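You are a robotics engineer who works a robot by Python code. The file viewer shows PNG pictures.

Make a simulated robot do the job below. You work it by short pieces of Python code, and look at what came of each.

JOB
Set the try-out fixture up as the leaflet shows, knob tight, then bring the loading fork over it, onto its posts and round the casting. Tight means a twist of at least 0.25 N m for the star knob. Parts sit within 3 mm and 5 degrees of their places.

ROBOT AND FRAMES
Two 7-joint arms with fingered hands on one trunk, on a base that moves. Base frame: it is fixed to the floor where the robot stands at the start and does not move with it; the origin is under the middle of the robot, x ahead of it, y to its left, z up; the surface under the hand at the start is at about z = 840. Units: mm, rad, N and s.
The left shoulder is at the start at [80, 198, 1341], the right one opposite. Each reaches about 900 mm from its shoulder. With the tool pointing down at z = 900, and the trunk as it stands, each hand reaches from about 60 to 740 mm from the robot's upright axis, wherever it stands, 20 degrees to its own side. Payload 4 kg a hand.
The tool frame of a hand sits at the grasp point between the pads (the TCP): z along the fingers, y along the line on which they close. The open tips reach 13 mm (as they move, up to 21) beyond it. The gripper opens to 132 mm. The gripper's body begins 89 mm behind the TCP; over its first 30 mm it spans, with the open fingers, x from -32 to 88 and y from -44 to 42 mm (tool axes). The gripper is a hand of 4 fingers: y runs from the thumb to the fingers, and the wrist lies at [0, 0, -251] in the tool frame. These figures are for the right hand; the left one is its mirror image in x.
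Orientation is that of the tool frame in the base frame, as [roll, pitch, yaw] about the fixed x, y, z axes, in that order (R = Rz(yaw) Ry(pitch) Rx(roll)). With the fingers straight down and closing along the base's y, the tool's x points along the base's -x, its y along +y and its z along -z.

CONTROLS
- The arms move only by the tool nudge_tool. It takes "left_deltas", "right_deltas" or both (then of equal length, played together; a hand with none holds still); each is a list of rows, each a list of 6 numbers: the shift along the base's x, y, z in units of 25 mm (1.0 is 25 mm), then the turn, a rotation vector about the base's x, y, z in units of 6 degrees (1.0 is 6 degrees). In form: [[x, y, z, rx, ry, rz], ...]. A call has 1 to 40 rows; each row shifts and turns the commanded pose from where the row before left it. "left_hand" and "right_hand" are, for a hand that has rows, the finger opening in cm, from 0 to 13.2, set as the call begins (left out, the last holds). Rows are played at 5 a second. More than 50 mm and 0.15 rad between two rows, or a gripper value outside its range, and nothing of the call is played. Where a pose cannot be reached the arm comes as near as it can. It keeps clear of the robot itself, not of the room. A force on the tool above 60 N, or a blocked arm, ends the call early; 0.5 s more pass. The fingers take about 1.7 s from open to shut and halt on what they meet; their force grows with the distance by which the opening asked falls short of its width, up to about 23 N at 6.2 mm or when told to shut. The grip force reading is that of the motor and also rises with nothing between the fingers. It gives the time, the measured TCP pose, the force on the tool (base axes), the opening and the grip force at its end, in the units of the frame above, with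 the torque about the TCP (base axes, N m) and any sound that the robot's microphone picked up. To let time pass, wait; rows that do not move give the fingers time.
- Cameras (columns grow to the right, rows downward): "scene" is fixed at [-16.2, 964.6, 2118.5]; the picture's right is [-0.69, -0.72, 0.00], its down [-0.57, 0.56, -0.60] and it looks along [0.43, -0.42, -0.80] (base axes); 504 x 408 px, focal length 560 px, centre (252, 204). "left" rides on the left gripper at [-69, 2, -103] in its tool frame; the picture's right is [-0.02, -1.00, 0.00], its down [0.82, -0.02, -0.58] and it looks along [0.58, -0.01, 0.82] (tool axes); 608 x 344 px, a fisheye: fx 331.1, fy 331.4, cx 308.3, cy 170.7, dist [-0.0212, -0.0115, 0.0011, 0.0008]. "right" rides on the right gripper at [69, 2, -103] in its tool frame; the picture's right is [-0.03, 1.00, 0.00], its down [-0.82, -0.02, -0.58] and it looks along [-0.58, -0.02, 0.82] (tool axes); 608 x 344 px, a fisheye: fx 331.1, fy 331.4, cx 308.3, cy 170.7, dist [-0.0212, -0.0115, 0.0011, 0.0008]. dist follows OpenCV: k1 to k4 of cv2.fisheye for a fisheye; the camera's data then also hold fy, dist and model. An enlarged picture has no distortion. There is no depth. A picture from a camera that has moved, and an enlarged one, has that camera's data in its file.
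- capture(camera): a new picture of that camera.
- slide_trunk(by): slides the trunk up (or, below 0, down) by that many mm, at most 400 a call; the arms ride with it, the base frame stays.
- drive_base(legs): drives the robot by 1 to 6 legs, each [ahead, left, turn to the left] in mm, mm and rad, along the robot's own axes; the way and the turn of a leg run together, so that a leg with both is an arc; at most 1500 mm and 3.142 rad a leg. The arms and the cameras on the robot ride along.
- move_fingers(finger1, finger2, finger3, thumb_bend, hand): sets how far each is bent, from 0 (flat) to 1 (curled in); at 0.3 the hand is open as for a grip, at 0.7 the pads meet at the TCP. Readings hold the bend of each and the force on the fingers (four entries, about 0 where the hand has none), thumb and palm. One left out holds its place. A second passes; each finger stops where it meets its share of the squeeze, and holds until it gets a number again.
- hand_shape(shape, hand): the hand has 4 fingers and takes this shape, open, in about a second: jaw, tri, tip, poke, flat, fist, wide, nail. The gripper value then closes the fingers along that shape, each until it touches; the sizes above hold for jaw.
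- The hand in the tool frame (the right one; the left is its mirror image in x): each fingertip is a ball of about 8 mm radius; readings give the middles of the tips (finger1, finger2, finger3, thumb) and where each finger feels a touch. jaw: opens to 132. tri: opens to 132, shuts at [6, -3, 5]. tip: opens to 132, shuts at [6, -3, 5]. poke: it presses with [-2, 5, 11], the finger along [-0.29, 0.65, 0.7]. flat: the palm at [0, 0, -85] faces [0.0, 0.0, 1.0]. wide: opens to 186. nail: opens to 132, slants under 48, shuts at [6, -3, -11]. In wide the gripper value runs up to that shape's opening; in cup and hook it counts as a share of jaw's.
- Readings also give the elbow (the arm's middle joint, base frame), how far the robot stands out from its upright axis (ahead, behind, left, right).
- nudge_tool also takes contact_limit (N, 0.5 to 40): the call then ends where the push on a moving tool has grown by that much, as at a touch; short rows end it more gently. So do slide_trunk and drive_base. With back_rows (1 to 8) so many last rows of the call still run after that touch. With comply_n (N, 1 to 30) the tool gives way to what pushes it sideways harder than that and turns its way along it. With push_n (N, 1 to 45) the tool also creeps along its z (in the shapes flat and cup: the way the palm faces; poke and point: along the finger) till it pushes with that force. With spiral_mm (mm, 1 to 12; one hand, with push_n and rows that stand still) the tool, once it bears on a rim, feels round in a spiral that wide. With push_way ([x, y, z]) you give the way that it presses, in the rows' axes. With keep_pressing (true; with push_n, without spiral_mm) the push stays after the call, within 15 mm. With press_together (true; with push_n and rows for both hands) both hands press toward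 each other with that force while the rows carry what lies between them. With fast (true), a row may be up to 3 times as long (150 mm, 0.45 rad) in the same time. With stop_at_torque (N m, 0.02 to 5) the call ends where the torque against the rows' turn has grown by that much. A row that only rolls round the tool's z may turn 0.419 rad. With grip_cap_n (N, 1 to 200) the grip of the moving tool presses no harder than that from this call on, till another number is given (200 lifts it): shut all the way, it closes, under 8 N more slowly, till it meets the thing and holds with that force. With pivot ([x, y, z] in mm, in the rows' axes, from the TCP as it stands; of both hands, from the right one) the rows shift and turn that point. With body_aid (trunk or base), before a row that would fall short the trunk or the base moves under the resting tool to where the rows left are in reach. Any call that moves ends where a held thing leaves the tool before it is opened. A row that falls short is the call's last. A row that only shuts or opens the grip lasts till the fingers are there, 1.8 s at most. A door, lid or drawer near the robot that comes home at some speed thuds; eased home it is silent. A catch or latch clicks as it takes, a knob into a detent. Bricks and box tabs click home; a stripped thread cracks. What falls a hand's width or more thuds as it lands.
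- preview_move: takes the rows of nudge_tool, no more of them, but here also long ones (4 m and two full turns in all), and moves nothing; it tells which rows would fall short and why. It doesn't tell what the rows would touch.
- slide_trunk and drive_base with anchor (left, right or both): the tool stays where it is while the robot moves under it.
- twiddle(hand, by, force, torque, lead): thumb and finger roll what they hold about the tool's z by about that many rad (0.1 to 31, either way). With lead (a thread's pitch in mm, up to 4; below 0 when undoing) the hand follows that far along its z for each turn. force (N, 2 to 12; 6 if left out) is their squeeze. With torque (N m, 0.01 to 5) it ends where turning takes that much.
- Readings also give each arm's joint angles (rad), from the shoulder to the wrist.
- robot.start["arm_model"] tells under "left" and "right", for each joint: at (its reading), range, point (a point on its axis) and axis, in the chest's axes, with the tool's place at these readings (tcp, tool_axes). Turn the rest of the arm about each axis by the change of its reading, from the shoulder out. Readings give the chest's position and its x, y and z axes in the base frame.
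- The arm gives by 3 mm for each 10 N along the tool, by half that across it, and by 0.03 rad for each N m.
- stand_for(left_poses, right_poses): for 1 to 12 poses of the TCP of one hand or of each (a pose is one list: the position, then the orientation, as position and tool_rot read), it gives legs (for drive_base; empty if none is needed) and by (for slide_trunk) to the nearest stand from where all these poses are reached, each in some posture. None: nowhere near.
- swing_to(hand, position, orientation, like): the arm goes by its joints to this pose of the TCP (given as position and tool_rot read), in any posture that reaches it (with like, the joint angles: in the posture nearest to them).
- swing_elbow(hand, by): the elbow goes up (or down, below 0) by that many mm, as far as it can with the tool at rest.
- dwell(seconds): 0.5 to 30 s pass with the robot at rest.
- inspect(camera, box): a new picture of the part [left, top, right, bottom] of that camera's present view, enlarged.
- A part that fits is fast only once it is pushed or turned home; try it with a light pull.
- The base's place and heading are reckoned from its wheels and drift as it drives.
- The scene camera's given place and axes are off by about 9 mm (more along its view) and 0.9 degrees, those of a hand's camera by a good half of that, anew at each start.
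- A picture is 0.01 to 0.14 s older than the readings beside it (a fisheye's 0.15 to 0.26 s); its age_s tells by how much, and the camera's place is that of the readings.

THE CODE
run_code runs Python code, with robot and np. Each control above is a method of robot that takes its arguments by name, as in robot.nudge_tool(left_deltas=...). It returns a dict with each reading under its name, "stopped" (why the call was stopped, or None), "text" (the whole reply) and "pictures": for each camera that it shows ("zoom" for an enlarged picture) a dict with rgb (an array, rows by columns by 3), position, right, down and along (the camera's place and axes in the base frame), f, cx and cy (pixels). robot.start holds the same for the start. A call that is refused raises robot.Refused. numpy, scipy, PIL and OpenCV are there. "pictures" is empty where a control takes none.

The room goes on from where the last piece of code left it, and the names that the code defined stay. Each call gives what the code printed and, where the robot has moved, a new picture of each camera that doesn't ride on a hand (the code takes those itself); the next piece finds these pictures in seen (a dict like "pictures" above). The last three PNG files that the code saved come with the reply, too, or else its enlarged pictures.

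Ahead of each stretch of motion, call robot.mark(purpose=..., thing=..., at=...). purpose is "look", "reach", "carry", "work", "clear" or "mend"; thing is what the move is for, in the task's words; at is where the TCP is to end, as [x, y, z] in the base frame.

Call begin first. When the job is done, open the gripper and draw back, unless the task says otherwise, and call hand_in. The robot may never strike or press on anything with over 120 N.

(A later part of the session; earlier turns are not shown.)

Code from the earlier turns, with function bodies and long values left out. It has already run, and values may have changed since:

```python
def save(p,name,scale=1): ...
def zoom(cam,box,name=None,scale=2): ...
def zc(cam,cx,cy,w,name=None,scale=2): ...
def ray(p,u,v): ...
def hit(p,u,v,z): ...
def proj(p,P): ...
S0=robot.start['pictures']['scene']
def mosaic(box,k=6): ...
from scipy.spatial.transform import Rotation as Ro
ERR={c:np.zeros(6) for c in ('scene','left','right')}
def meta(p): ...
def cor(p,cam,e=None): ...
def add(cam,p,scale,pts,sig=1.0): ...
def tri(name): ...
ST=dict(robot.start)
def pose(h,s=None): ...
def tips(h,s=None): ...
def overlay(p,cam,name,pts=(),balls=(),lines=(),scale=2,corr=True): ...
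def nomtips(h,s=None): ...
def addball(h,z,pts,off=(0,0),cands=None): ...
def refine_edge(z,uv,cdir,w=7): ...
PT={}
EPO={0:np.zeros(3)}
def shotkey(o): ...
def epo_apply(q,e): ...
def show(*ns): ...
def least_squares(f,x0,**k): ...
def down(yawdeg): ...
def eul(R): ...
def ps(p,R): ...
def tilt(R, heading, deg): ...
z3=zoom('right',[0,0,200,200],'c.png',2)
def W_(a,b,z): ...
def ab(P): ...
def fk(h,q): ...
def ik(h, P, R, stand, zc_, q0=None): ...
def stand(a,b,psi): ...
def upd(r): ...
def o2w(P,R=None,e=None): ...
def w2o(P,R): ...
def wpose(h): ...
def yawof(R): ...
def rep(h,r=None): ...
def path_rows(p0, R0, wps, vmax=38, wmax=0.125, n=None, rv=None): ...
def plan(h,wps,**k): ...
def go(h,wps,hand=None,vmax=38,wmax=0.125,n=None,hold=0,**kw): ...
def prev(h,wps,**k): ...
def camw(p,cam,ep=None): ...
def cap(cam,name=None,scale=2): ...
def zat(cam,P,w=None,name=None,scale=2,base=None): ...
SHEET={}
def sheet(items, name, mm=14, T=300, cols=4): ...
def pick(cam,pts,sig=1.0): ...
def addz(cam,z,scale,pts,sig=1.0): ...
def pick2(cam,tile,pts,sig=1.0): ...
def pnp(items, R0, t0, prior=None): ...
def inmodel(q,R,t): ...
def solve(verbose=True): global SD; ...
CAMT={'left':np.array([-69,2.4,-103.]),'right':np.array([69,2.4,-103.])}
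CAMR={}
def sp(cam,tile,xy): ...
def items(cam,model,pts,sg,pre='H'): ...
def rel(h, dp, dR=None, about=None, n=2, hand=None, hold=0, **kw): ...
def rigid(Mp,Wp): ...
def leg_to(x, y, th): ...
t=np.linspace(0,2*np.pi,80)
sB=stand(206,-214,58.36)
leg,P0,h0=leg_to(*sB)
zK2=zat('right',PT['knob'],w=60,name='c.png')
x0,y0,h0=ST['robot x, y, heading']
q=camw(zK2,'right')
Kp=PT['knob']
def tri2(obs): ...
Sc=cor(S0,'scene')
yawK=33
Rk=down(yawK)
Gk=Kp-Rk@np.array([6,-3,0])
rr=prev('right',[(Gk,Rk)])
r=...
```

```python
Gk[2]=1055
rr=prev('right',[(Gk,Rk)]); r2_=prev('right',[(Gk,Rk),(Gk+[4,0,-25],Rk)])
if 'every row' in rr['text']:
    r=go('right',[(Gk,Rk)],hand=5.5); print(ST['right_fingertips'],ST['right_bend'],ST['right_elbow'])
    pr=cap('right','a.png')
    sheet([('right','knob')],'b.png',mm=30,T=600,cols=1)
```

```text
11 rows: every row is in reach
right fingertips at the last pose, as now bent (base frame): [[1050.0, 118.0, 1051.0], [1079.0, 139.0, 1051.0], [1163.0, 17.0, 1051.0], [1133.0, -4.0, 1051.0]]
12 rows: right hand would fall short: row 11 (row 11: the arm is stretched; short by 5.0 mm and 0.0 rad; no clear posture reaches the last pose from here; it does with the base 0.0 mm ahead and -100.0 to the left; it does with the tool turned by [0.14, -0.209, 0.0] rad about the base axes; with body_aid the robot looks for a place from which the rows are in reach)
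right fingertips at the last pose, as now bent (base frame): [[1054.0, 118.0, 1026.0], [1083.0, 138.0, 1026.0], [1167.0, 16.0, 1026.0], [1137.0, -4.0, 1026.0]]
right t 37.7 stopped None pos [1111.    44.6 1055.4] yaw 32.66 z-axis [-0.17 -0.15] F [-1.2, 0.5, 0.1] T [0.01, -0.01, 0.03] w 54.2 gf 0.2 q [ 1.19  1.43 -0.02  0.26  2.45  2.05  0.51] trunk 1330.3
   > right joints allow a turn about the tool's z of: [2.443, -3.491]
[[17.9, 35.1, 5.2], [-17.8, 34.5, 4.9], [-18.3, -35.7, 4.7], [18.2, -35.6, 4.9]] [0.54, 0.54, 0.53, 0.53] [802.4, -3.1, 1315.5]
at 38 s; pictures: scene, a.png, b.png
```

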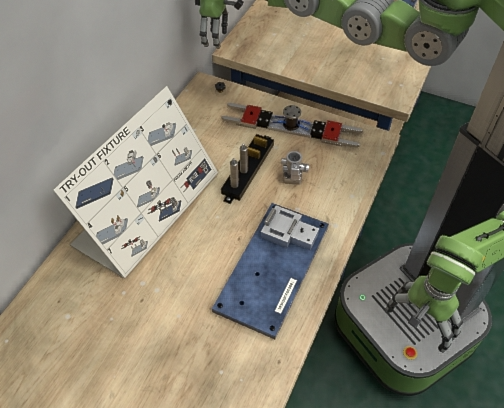

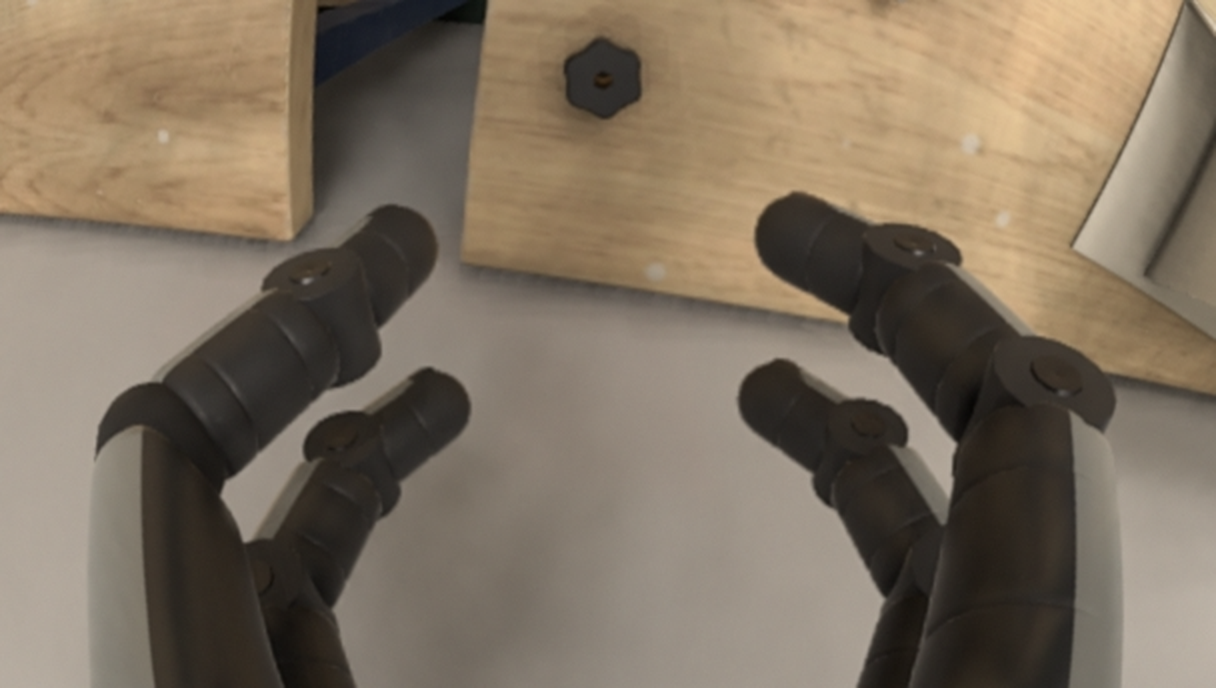

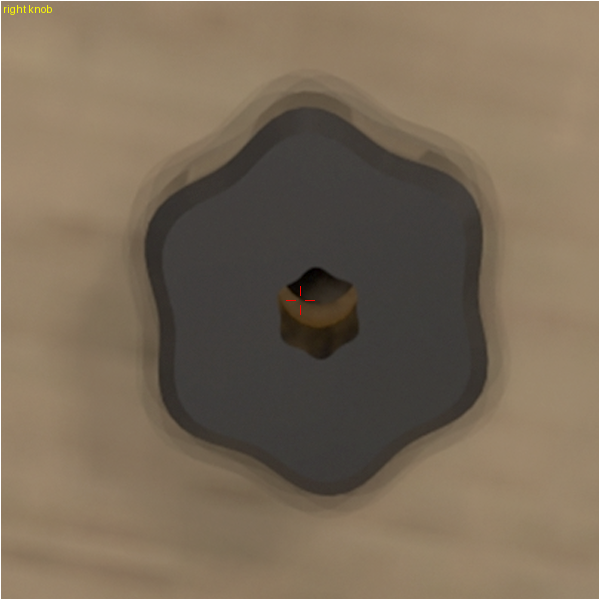

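```python
pick('right',dict(knob=(318,313)))
zk=SHEET['right','knob'][0]; q=camw(zk,'right')
an=[]
for xy in [(308,107),(470,195),(478,395),(330,495),(170,415),(152,220)]:
    q_,uv=sp('right','knob',xy); P=hit(q_,*uv,863); c_=hit(q_,*sp('right','knob',(318,308))[1],863); d=P-c_; an.append(np.degrees(np.arctan2(d[1],d[0]))); print(round(np.hypot(*d[:2]),1),round(an[-1],1))
lobe=np.degrees(np.angle(np.mean(np.exp(6j*np.radians(an)))))/6%60; print('lobe heading',lobe)
robot.mark(purpose='reach',thing='star knob',at=[1105,38,863])
r=upd(robot.slide_trunk(by=-168)); rep('right',r); rep('left')
pr=cap('right','a.png')
sheet([('right','knob'),('scene','knob')],'b.png',mm=30,T=600,cols=2)
```

```text
18.4 -146.4
18.4 156.1
18.4 93.8
18.5 34.5
18.6 -24.7
18.3 -85.6
lobe heading 34.61605959275765
right t 40.3 stopped None pos [1109.8   43.3  887.3] yaw 32.66 z-axis [-0.13 -0.12] F [0.6, 0.0, -0.2] T [0.01, 0.01, 0.04] w 54.2 gf 0.1 q [ 1.19  1.43 -0.04  0.29  2.45  2.06  0.51] trunk 1164.3
left t 40.3 stopped None pos [125.3 332.9 826.7] yaw 93.17 z-axis [ 0.44 -0.15] F [0.4, -0.3, -0.1] T [-0.01, -0.02, -0.02] w 114.8 gf 0.0 q [ 0.09 -0.64  1.64  1.06  1.28 -2.83  3.  ] trunk 1164.3
at 40 s; pictures: scene, a.png, b.png
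```

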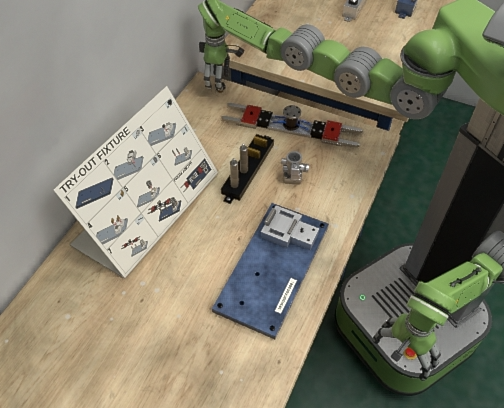

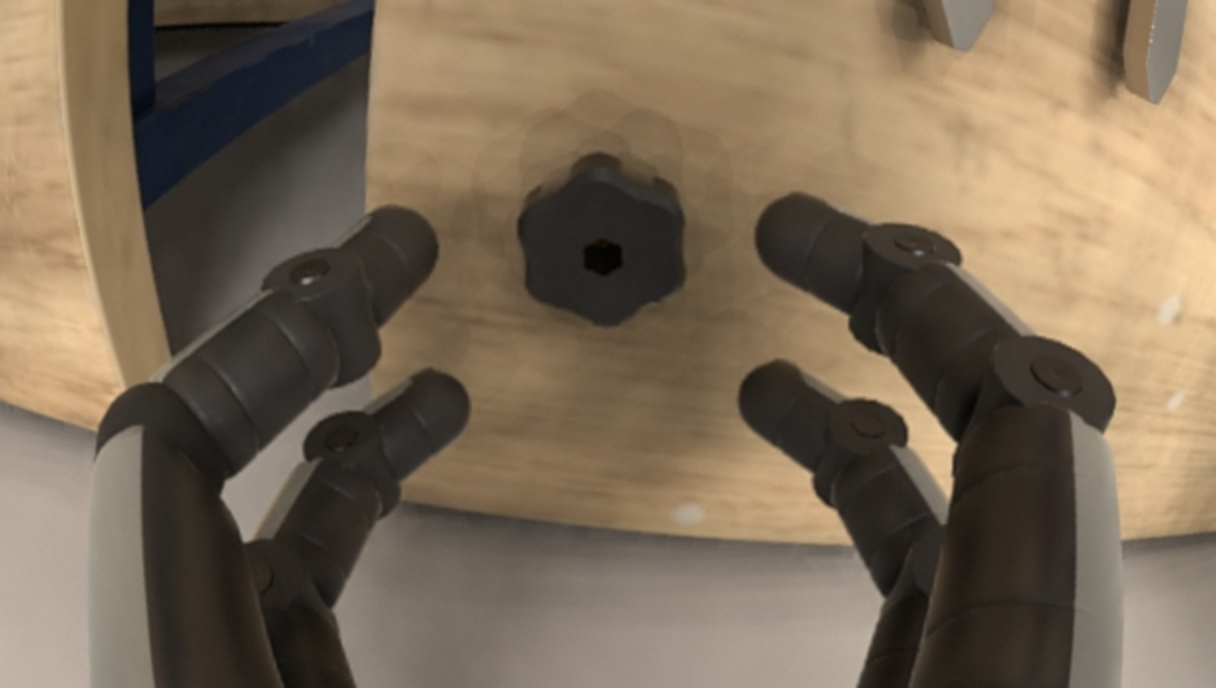

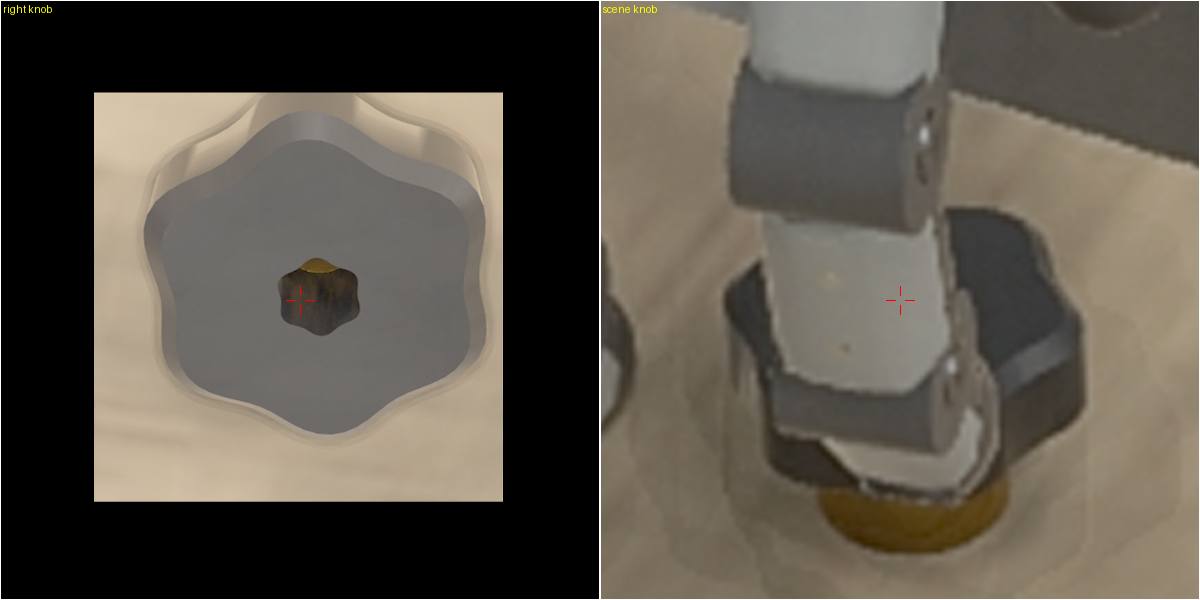

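```python
pick('right',dict(knob=(319,297)))
sol=solve(); show('knob')
def camt(z,h):
    q=dict(z); e=ERR[h]; B=CAMR[h]@Ro.from_rotvec(e[3:]).as_matrix()
    q['position']=CAMT[h]+CAMR[h]@e[:3]; q['right'],q['down'],q['along']=B[:,0],B[:,1],B[:,2]; return q
def toolw(h,p=None):
    # tool pose in the world from the (fitted) camera pose of picture p
    q=camw(p,h); t=camt(p,h); A=np.stack([q['right'],q['down'],q['along']],1); B=np.stack([t['right'],t['down'],t['along']],1)
    R=A@B.T; return q['position']-R@t['position'],R
pt_,Rt_=toolw('right',pr); print(pt_.round(1),yawof(Rt_),np.degrees(Rt_[:2,2]),wpose('right')[0])
Kp=PT['knob']; dp=np.array([Kp[0],Kp[1],Kp[2]-1.5])-pt_; print(dp)
yawK=lobe+30
pw,Rw=wpose('right')
wps=[(pw+dp*[1,1,0.35],down(yawK-10)),(pw+dp,down(yawK))]
rr=prev('right',wps)
if 'every row' in rr['text']:
    r=go('right',wps,hand=4.2,hold=1)
    pr=cap('right','a.png')
    zk=zat('right',Kp,w=150); overlay(zk,'right','b.png',scale=1.5)
    qt=camt(zk,'right'); print(proj(qt,np.array([0,0,-1.5]))*1.5)
```

```text
cost 74.6 ball r 8.2 epochs {1: array([ 1.8926, -2.0645, -0.0036]), 2: array([ 11.7418, -10.9277,  -0.027 ]), 3: array([  9.5851, -11.8154,  -0.028 ])}
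scene [-2.   1.2 23.8] [ 0.4  -0.15 -0.01] sd [2.5 2.2 1.8] [0.09 0.1  0.06]
left [ 1.1  2.7 -5. ] [-0.21  0.07  0.42] sd [0.3 0.4 0.4] [0.11 0.08 0.06]
right [ 0.7 -4.4  6.7] [-0.04  0.7   0.31] sd [0.4 0.3 0.4] [0.12 0.14 0.08]
big: [('scene', 'r2', [-0.2, -0.8])]
knob [1104.6   37.8  865. ] sd [1.1 0.9 1. ]
[1110.    40.6  887.3] 32.69084910357155 [-0.06153097 -0.2239406 ] [1109.58856663   42.27262943  887.3       ]
[ -5.42518648  -2.79761643 -23.7804237 ]
7 rows: every row is in reach
right fingertips at the last pose, as now bent (base frame): [[1061.0, 62.0, 859.0], [1075.0, 95.0, 859.0], [1139.0, 67.0, 859.0], [1126.0, 33.0, 859.0]]
right t 42.3 stopped None pos [1104.6   39.7  863. ] yaw 64.95 z-axis [0.1  0.27] F [0.2, 0.5, 0.5] T [-0.01, -0.03, 0.03] w 41.2 gf 0.0 q [ 1.19  1.24  0.16  0.3   2.44  2.09 -0.08] trunk 1161.5
   > right joints allow a turn about the tool's z of: [3.142, -2.967]
[497.19432795 463.07960745]
at 42 s; pictures: scene, a.png, b.png
```

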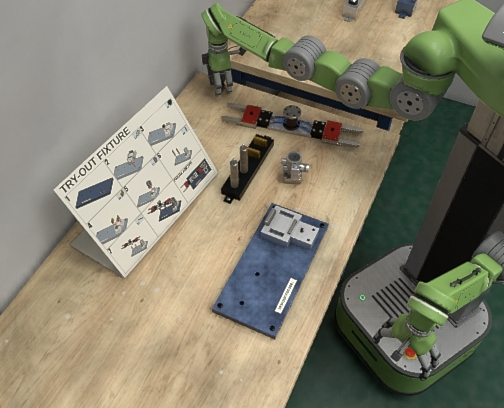

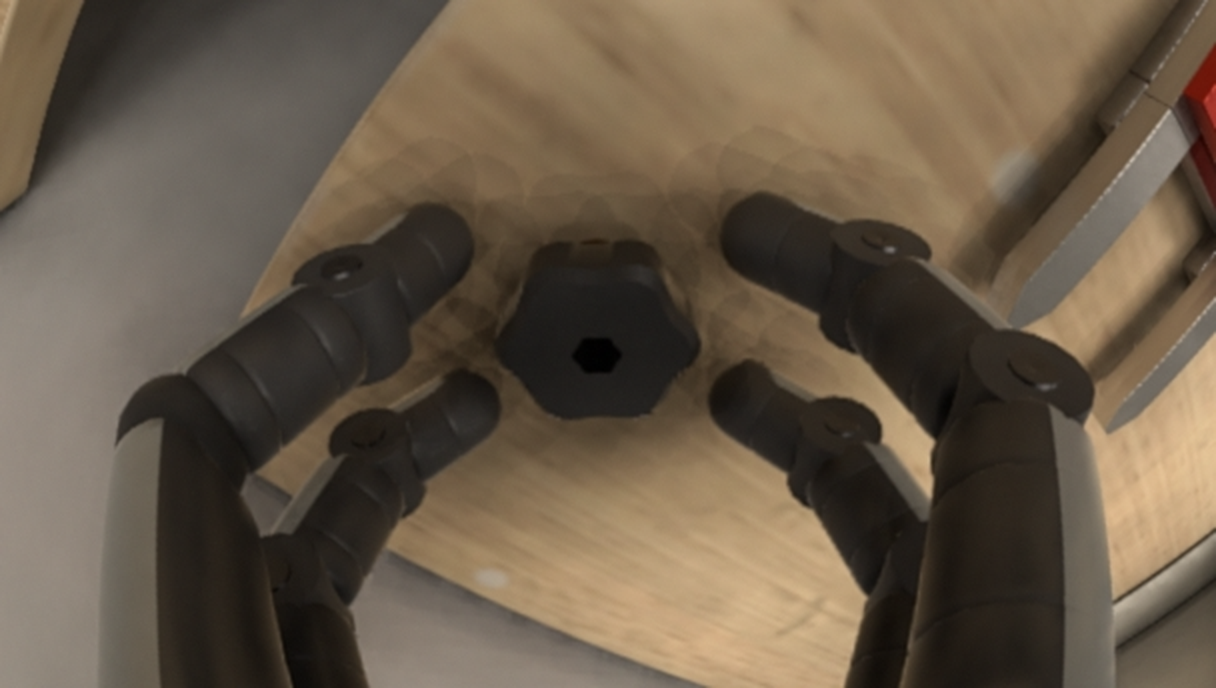

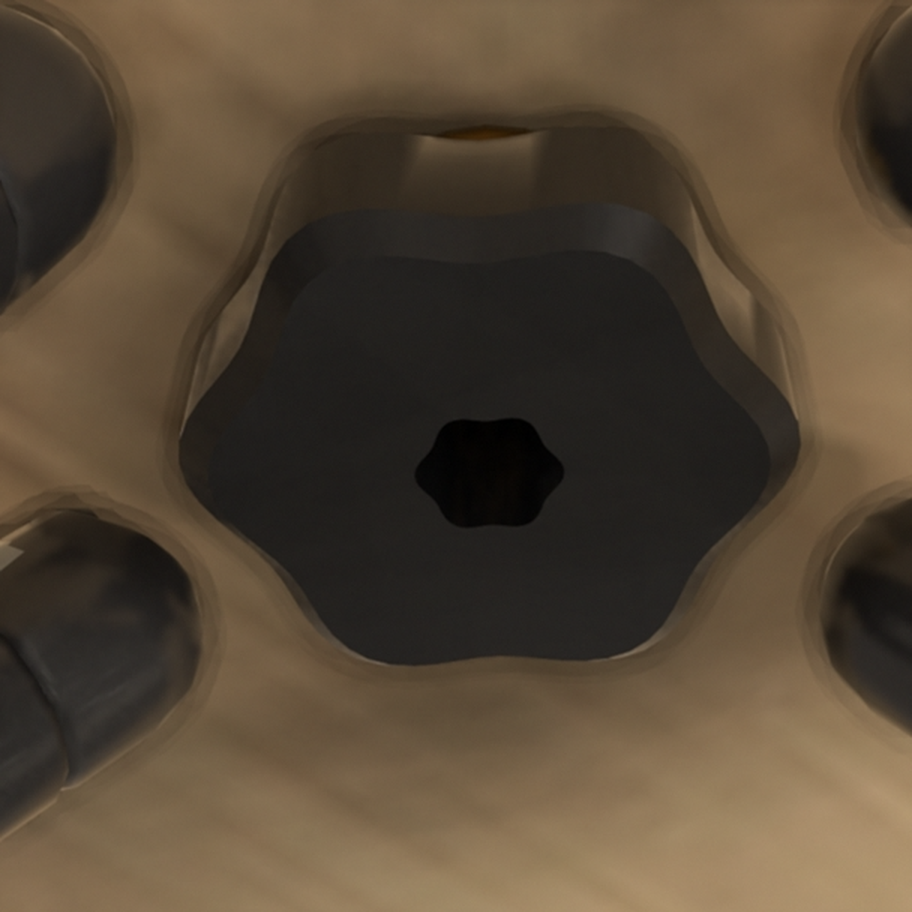

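```python
r=upd(robot.nudge_tool(right_deltas=[[0]*6]*2,right_hand=0,grip_cap_n=14)); rep('right',r); print(ST['right_fingertips'],ST['right_finger forces'])
zk=zat('right',Kp,w=150); overlay(zk,'right','b.png',scale=1.5)
qt=camt(zk,'right'); print(proj(qt,np.array([0,0,-1.5]))*1.5)
```

```text
right t 44.6 stopped None pos [1102.2   38.4  864.2] yaw 64.95 z-axis [0.1  0.27] F [-0.2, -0.9, 0.2] T [-0.05, -0.02, -0.01] w 13.3 gf 9.5 q [ 1.19  1.21  0.19  0.33  2.41  2.13 -0.11] trunk 1159.7
   > right joints allow a turn about the tool's z of: [3.142, -2.967]
[[17.3, 15.1, 5.4], [-18.6, 15.4, 4.2], [-17.7, -13.8, 4.2], [18.5, -11.3, 5.3]] [8.8, 9.4, 7.2, 0.0, 9.2, 0.0]
[492.84432795 450.32960745]
at 45 s; pictures: scene, b.png
```

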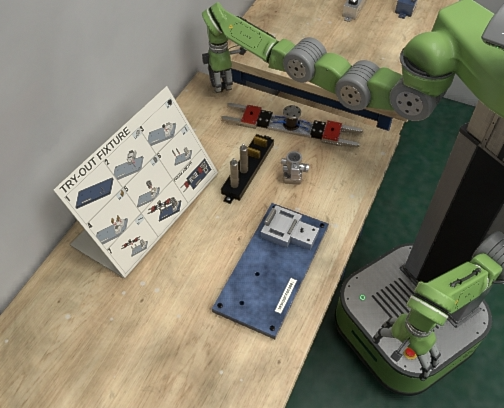

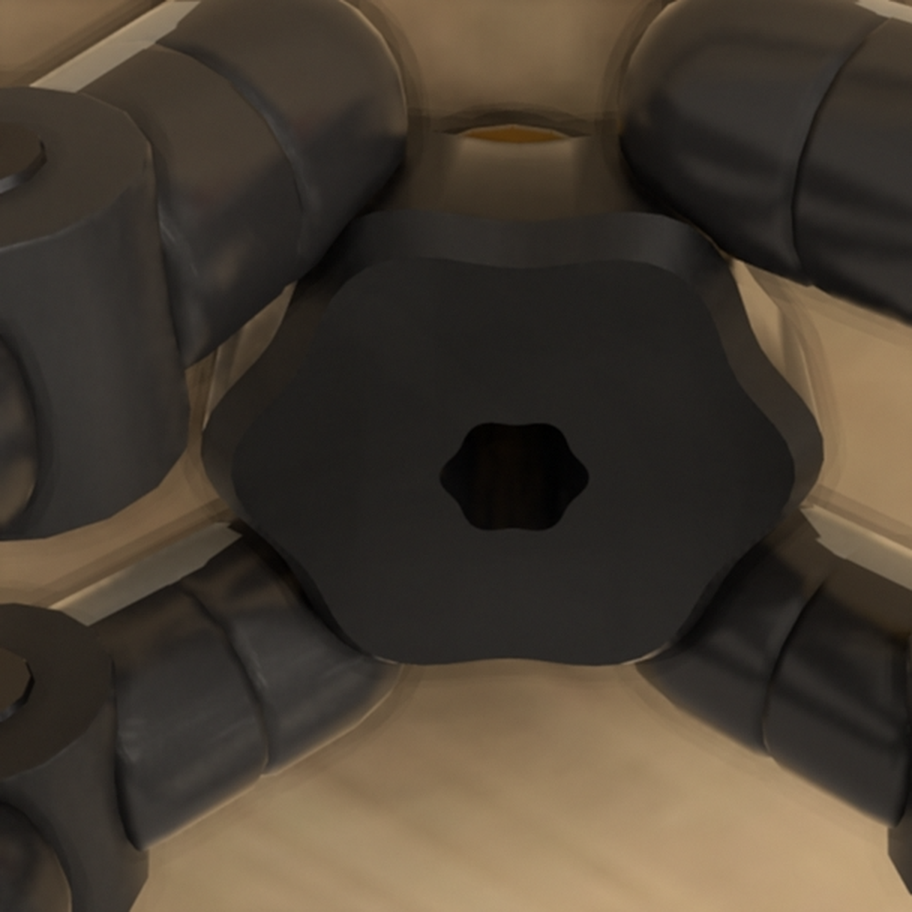

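```python
Sd=PT['stud']
robot.mark(purpose='carry',thing='star knob',at=[float(Sd[0]),float(Sd[1]),924])
r=upd(robot.slide_trunk(by=185)); rep('right',r); print(ST['right_finger forces'])
zk=zat('right',o2w(pose('right')[0]),w=150); overlay(zk,'right','a.png',scale=1)
qt=camt(zk,'right'); print(proj(qt,np.array([0,0,-1.5])))
Rs=down(217)
Hs=Sd-Rs@np.array([-0.8,1.3,0]); Hs[2]=935
wps=[(W_(800,-150,1040),down(140)),(Hs+W_(35,-35,45),down(205)),(Hs,Rs)]
rr=prev('right',wps,wmax=0.14)
```

```text
right t 47.3 stopped None pos [1102.9   38.6 1047.4] yaw 64.95 z-axis [0.1  0.27] F [0.1, 0.4, 0.5] T [0.03, 0.03, 0.0] w 13.3 gf 9.9 q [ 1.19  1.22  0.17  0.34  2.42  2.12 -0.1 ] trunk 1345.2
[9.0, 10.2, 8.4, 0.0, 9.6, 0.0]
[318.60116382 321.2625306 ]
22 rows: right hand would fall short: row 11, 12, 13 (row 11: joint 3, 6 at its end (1 is at the shoulder); short by 11.0 mm and 0.052 rad; another posture of the arm reaches the last pose; with body_aid the robot looks for a place from which the rows are in reach)
right fingertips at the last pose, as now bent (base frame): [[520.0, 296.0, 931.0], [492.0, 273.0, 931.0], [474.0, 296.0, 931.0], [504.0, 318.0, 931.0]]
at 47 s; pictures: scene, a.png
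```

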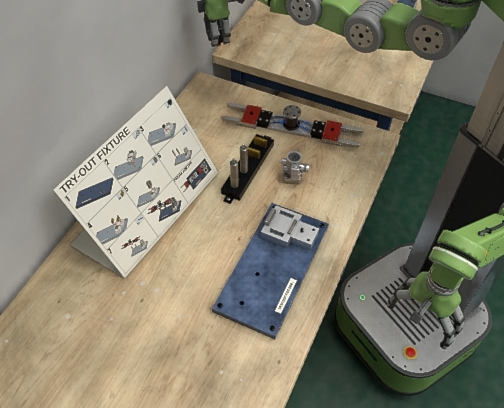

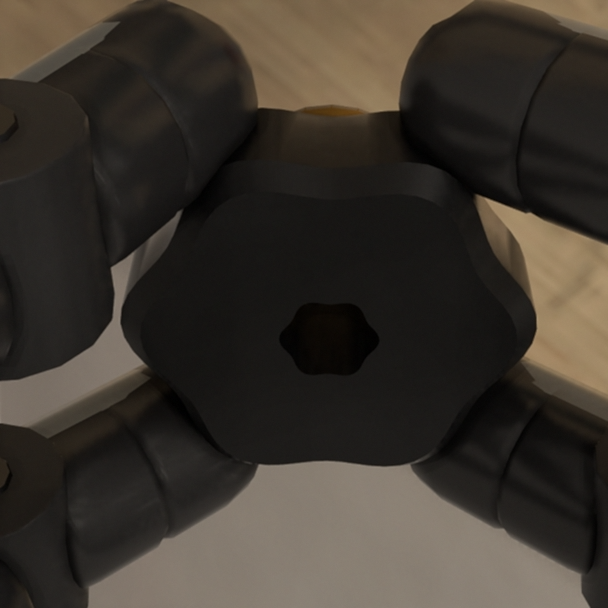

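```python
wps=[(W_(850,-130,1035),down(130)),(W_(700,30,995),down(180)),(Hs+W_(12,0,25),down(211)),(Hs,Rs)]
rr=prev('right',wps,wmax=0.14)
if 'every row' in rr['text']:
    r=go('right',wps,wmax=0.14,hold=2)
    pr=cap('right','a.png')
    z=zat('scene',Sd+[0,0,10],name='b.png',scale=2.5)
    sheet([('right',n) for n in ['Pn1','Pn2','Pn3','Pn4','Pn5','Pn6','Phd1','Phd2','C','h2','h1','B']],'c.png',mm=10)
```

```text
21 rows: every row is in reach
right fingertips at the last pose, as now bent (base frame): [[520.0, 296.0, 931.0], [492.0, 273.0, 931.0], [474.0, 296.0, 931.0], [504.0, 318.0, 931.0]]
right t 53.2 stopped None pos [504.9 288.2 935.8] yaw -143.16 z-axis [0.07 0.01] F [0.2, -0.7, -1.0] T [-0.01, -0.02, -0.01] w 12.6 gf 9.7 q [-0.11 -0.52  1.45  0.97  2.2   2.44 -1.66] trunk 1341.3
   > right joints allow a turn about the tool's z of: [4.887, -1.396]
not in view right Pn1
not in view right Pn2
not in view right h1
not in view right B
at 53 s; pictures: scene, a.png, b.png, c.png
```

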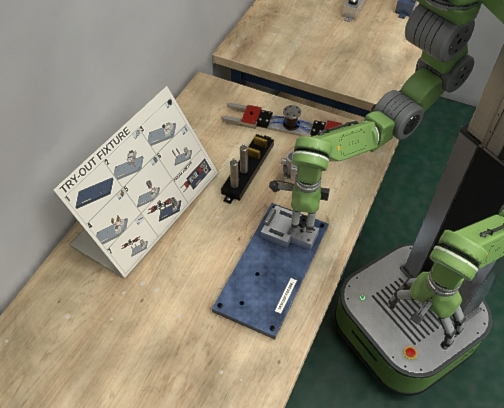

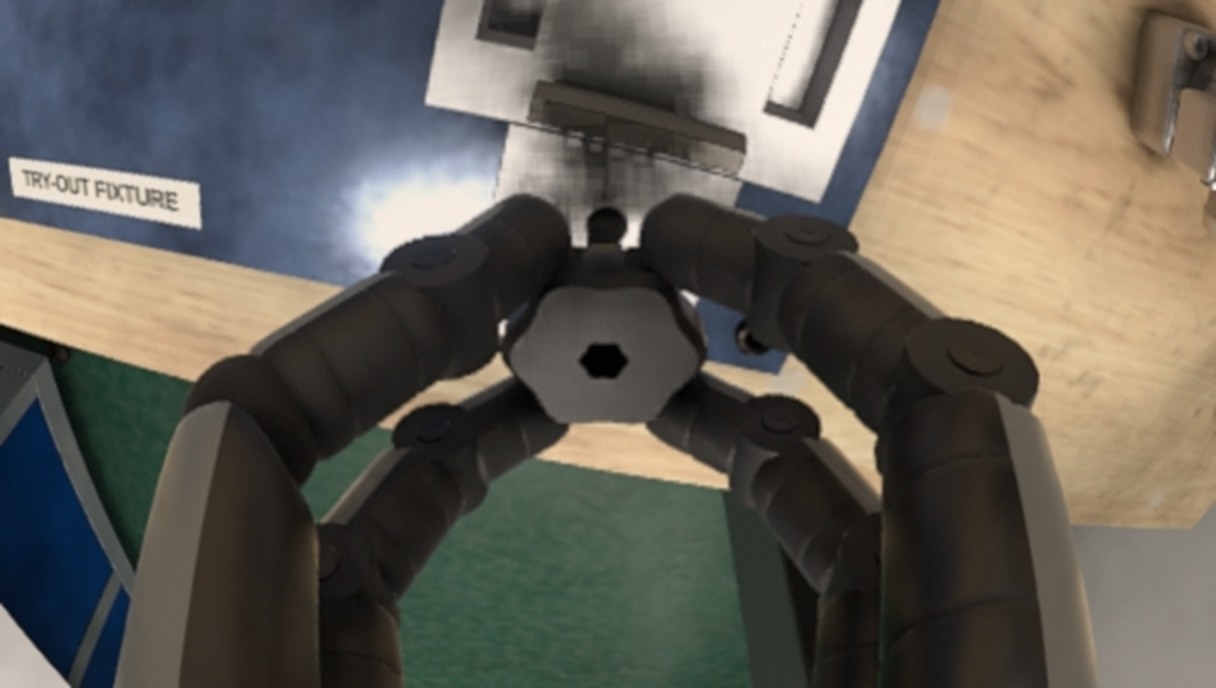

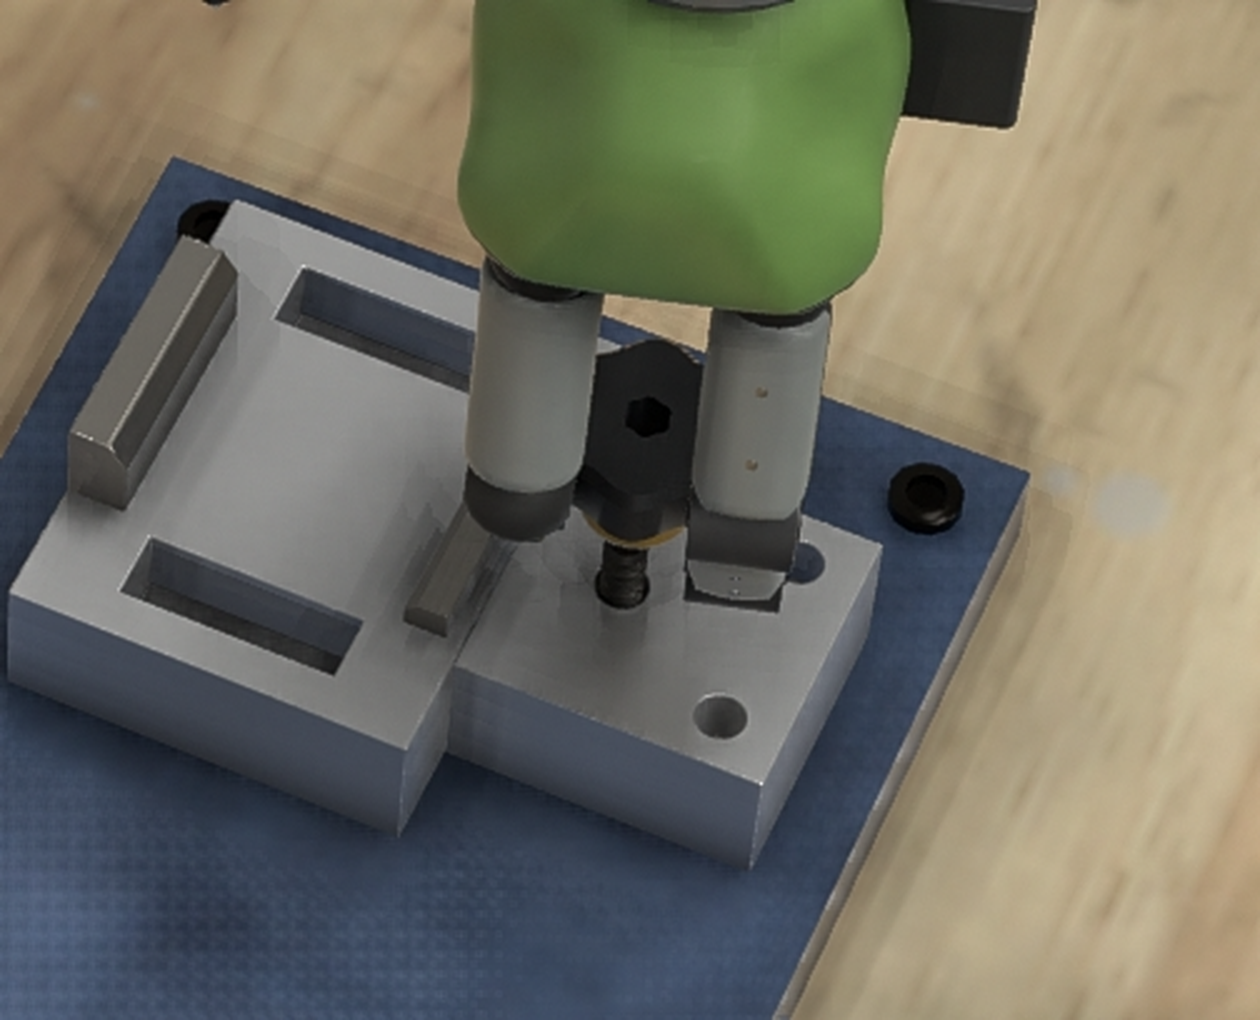

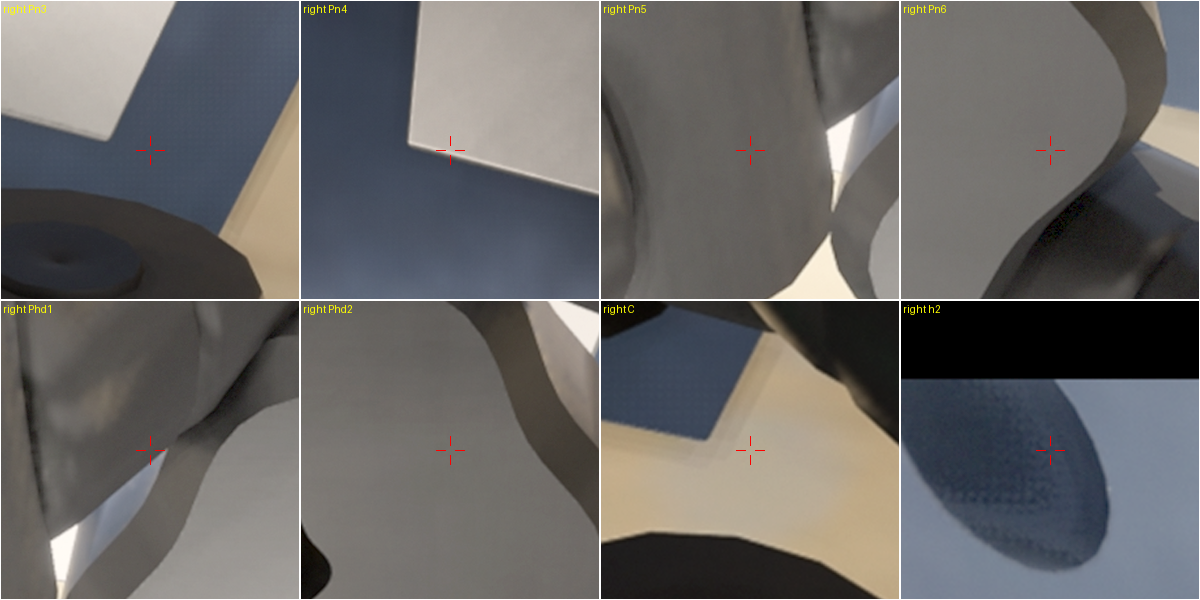

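```python
pick('right',dict(Pn3=(108,140),Pn4=(408,145),C=(707,441)))
zs=z
pt_,Rt_=toolw('right',pr)
sheet([('right','l1'),('right','l2'),('right',('kn',pt_+Rt_@np.array([-1,1.3,-1.5]))),('scene',('kn',pt_+Rt_@np.array([-1,1.3,-1.5])))],'a.png',mm=10)
zk=zat('right',Sd,w=110,name='b.png',scale=2)
```

```text
at 53 s; pictures: a.png, b.png
```

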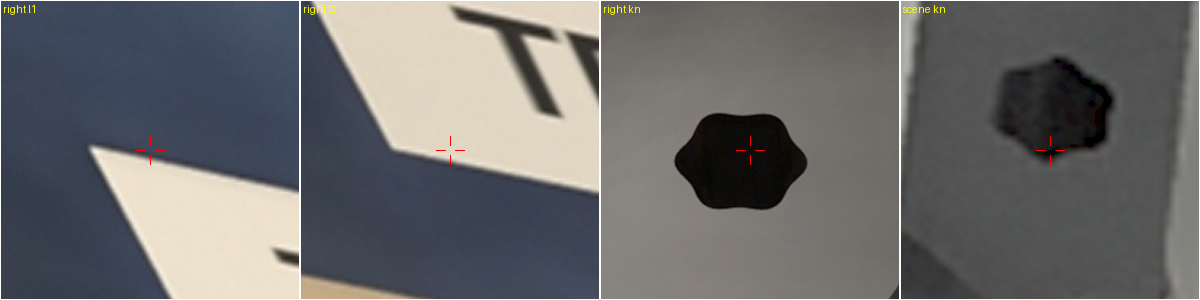

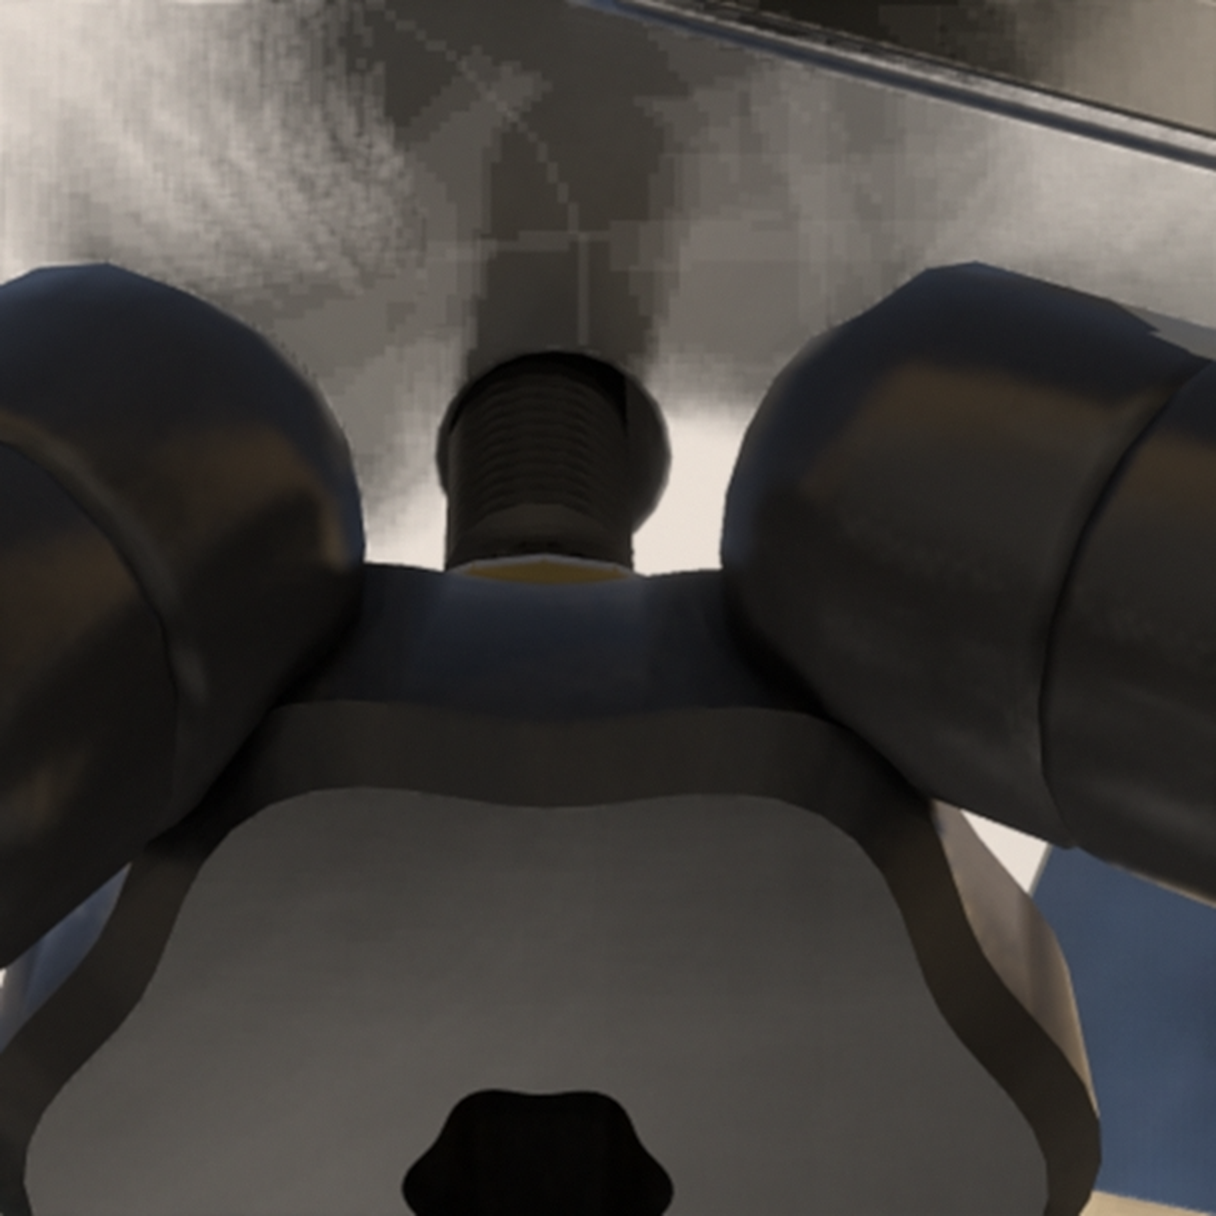

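```python
PT['kn']=pt_.copy()
pick('right',dict(l1=(89,146),l2=(391,149),kn=(741,161)))
pick('scene',dict(kn=(1053,109)))
sol=solve(); show('kn','stud')
pt_,Rt_=toolw('right',pr); print('tool',pt_.round(1),wpose('right')[0].round(1),'knob in tool',(Rt_.T@(PT['kn']-pt_)).round(2),'knob-stud',(PT['kn']-PT['stud']).round(2))
overlay(zs,'scene','a.png',pts=[PT['kn'],PT['stud']],lines=[np.c_[PT['kn'][0]+9*np.cos(t),PT['kn'][1]+9*np.sin(t),np.full(80,PT['kn'][2]-24)]],scale=2.5)
```

```text
cost 77.4 ball r 8.2 epochs {1: array([ 2.0108, -2.0352, -0.0035]), 2: array([ 11.8298, -11.2611,  -0.0265]), 3: array([ 10.1888, -13.0786,  -0.027 ])}
scene [-1.3  1.4 23.3] [ 0.41 -0.18  0.  ] sd [2.3 2.1 1.7] [0.08 0.1  0.06]
left [ 1.1  2.6 -5. ] [-0.23  0.06  0.42] sd [0.3 0.4 0.4] [0.11 0.08 0.06]
right [ 0.6 -4.5  6.7] [-0.07  0.74  0.37] sd [0.3 0.3 0.4] [0.11 0.11 0.07]
big: [('scene', 'r2', [-0.2, -0.8])]
kn [505.8 285.9 939.5] sd [0.4 0.5 0.7]
stud [506.7 286.2 901.5] sd [0.4 0.5 0.7]
tool [505.8 286.7 936.2] [505.5 286.8 935.8] knob in tool [-0.45  0.69 -3.37] knob-stud [-0.86 -0.36 38.08]
at 53 s; pictures: a.png
```

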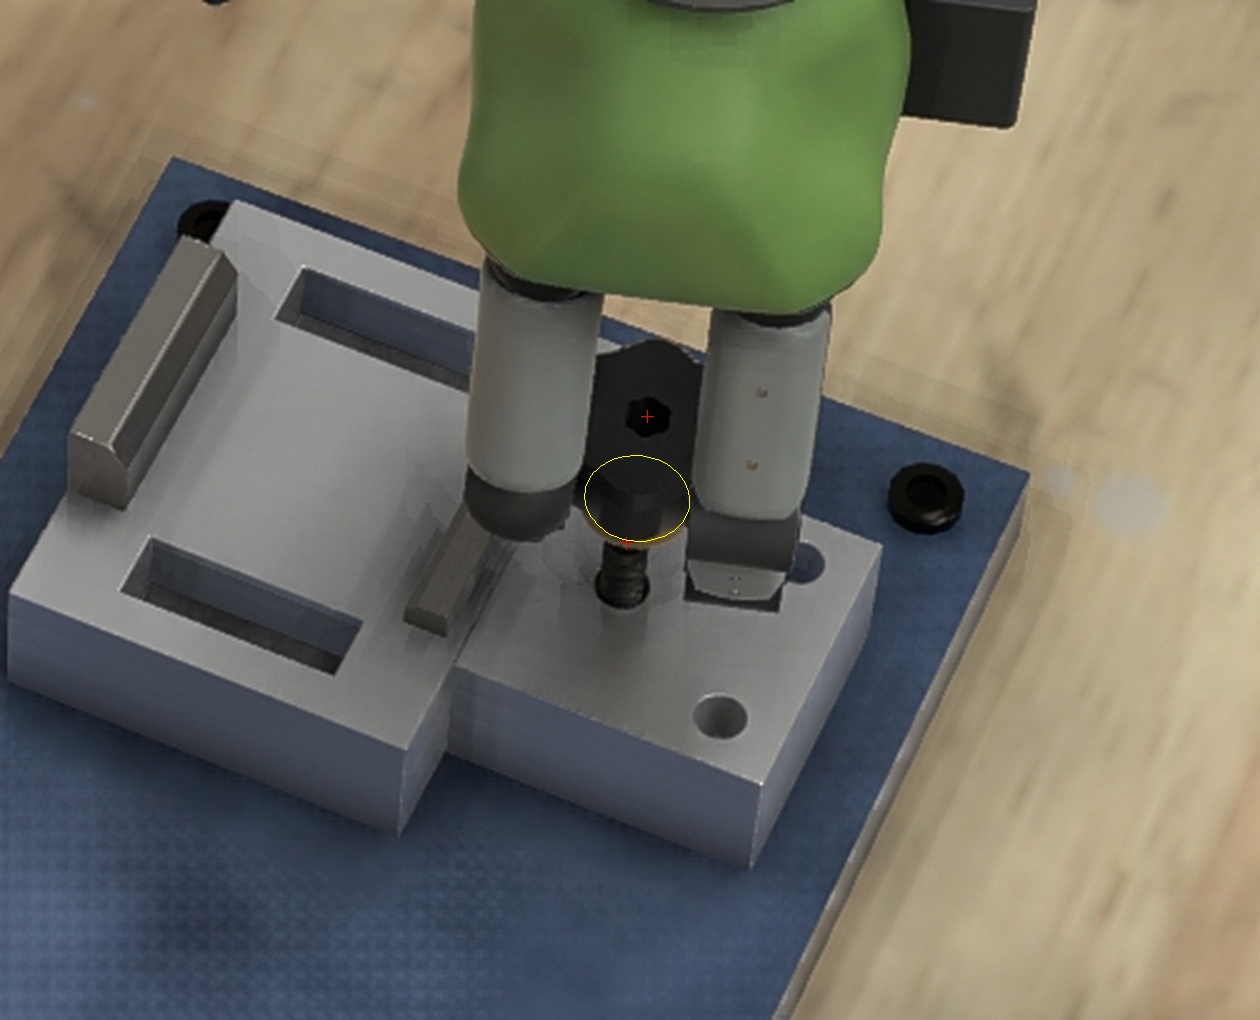

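```python
rows=[[0.86/25,0.36/25,-6/25,0,0,0],[0,0,-4/25,0,0,0]]+[[0,0,-2.2/25,0,0,0]]*8
r=upd(robot.nudge_tool(right_deltas=rows,contact_limit=3)); rep('right',r)
print(ST['right_finger forces'])
zs=zat('scene',Sd+[0,0,10]); overlay(zs,'scene','a.png',pts=[Sd+[0,0,zz] for zz in (10,24)],scale=2.5)
```

```text
right t 55.6 stopped stopped in row 9 (right hand): the force on the tool changed by as much as was asked; the commanded pose now lies on the row's line, as far along as the tool got pos [505.5 286.4 913.8] yaw -143.1 z-axis [0.07 0.01] F [-1.4, 1.2, -0.8] T [0.01, -0.04, -0.03] w 12.3 gf 12.6 q [-0.11 -0.51  1.37  1.    2.25  2.37 -1.61] trunk 1341.3
   > right joints allow a turn about the tool's z of: [4.887, -1.396]
   > stopped in row 9 (right hand): the force on the tool changed by as much as was asked; the commanded pose now lies on the row's line, as far along as the tool got
[12.2, 14.1, 13.6, 0.1, 16.2, 0.0]
at 56 s; pictures: scene, a.png
```

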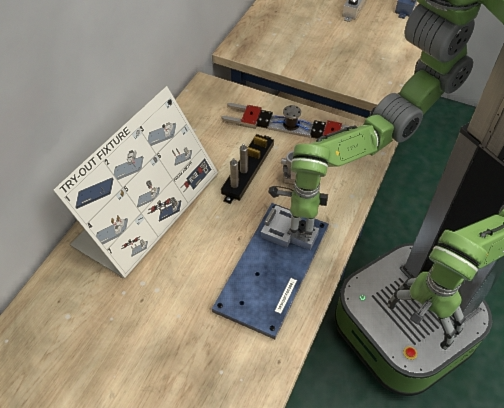

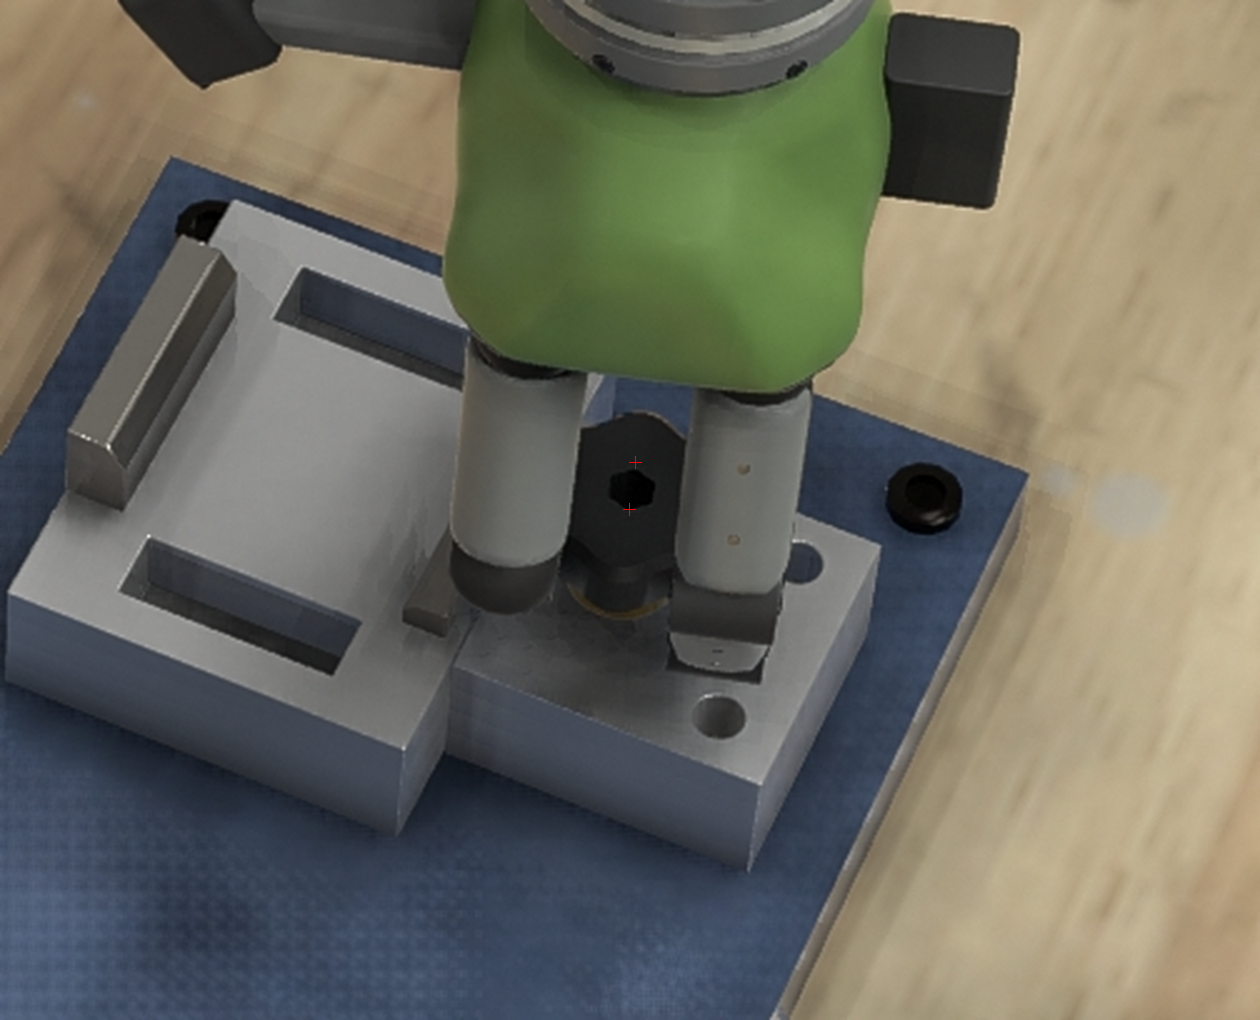

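```python
robot.mark(purpose='work',thing='star knob',at=[float(Sd[0]),float(Sd[1]),908])
def rollrows(total,step=0.4):
    n=int(np.ceil(abs(total)/step)); return [[0,0,0,0,0,np.degrees(total/n)/6]]*n
r=upd(robot.nudge_tool(right_deltas=rollrows(-4.6,0.36),push_n=4,stop_at_torque=0.35)); rep('right',r)
print(ST['right_finger forces'],ST['right_fingertips'])
pr=cap('right','b.png')
zs=zat('scene',Sd+[0,0,10]); overlay(zs,'scene','a.png',pts=[Sd+[0,0,zz] for zz in (10,24)],scale=2.5)
```

```text
right t 58.7 stopped None pos [505.5 286.1 913. ] yaw -46.79 z-axis [ 0.01 -0.23] F [-4.3, -1.4, 2.4] T [0.02, 0.0, 0.03] w 13.0 gf 13.7 q [-0.1  -0.18  0.73  1.52  1.82  2.89  2.56] trunk 1341.5
   > right joints allow a turn about the tool's z of: [0.349, -6.109]
[15.1, 15.2, 17.3, 0.1, 19.6, 0.1] [[17.9, 14.2, 5.0], [-18.0, 14.3, 5.0], [-17.8, -14.2, 3.6], [18.7, -11.6, 5.4]]
at 59 s; pictures: scene, b.png, a.png
```

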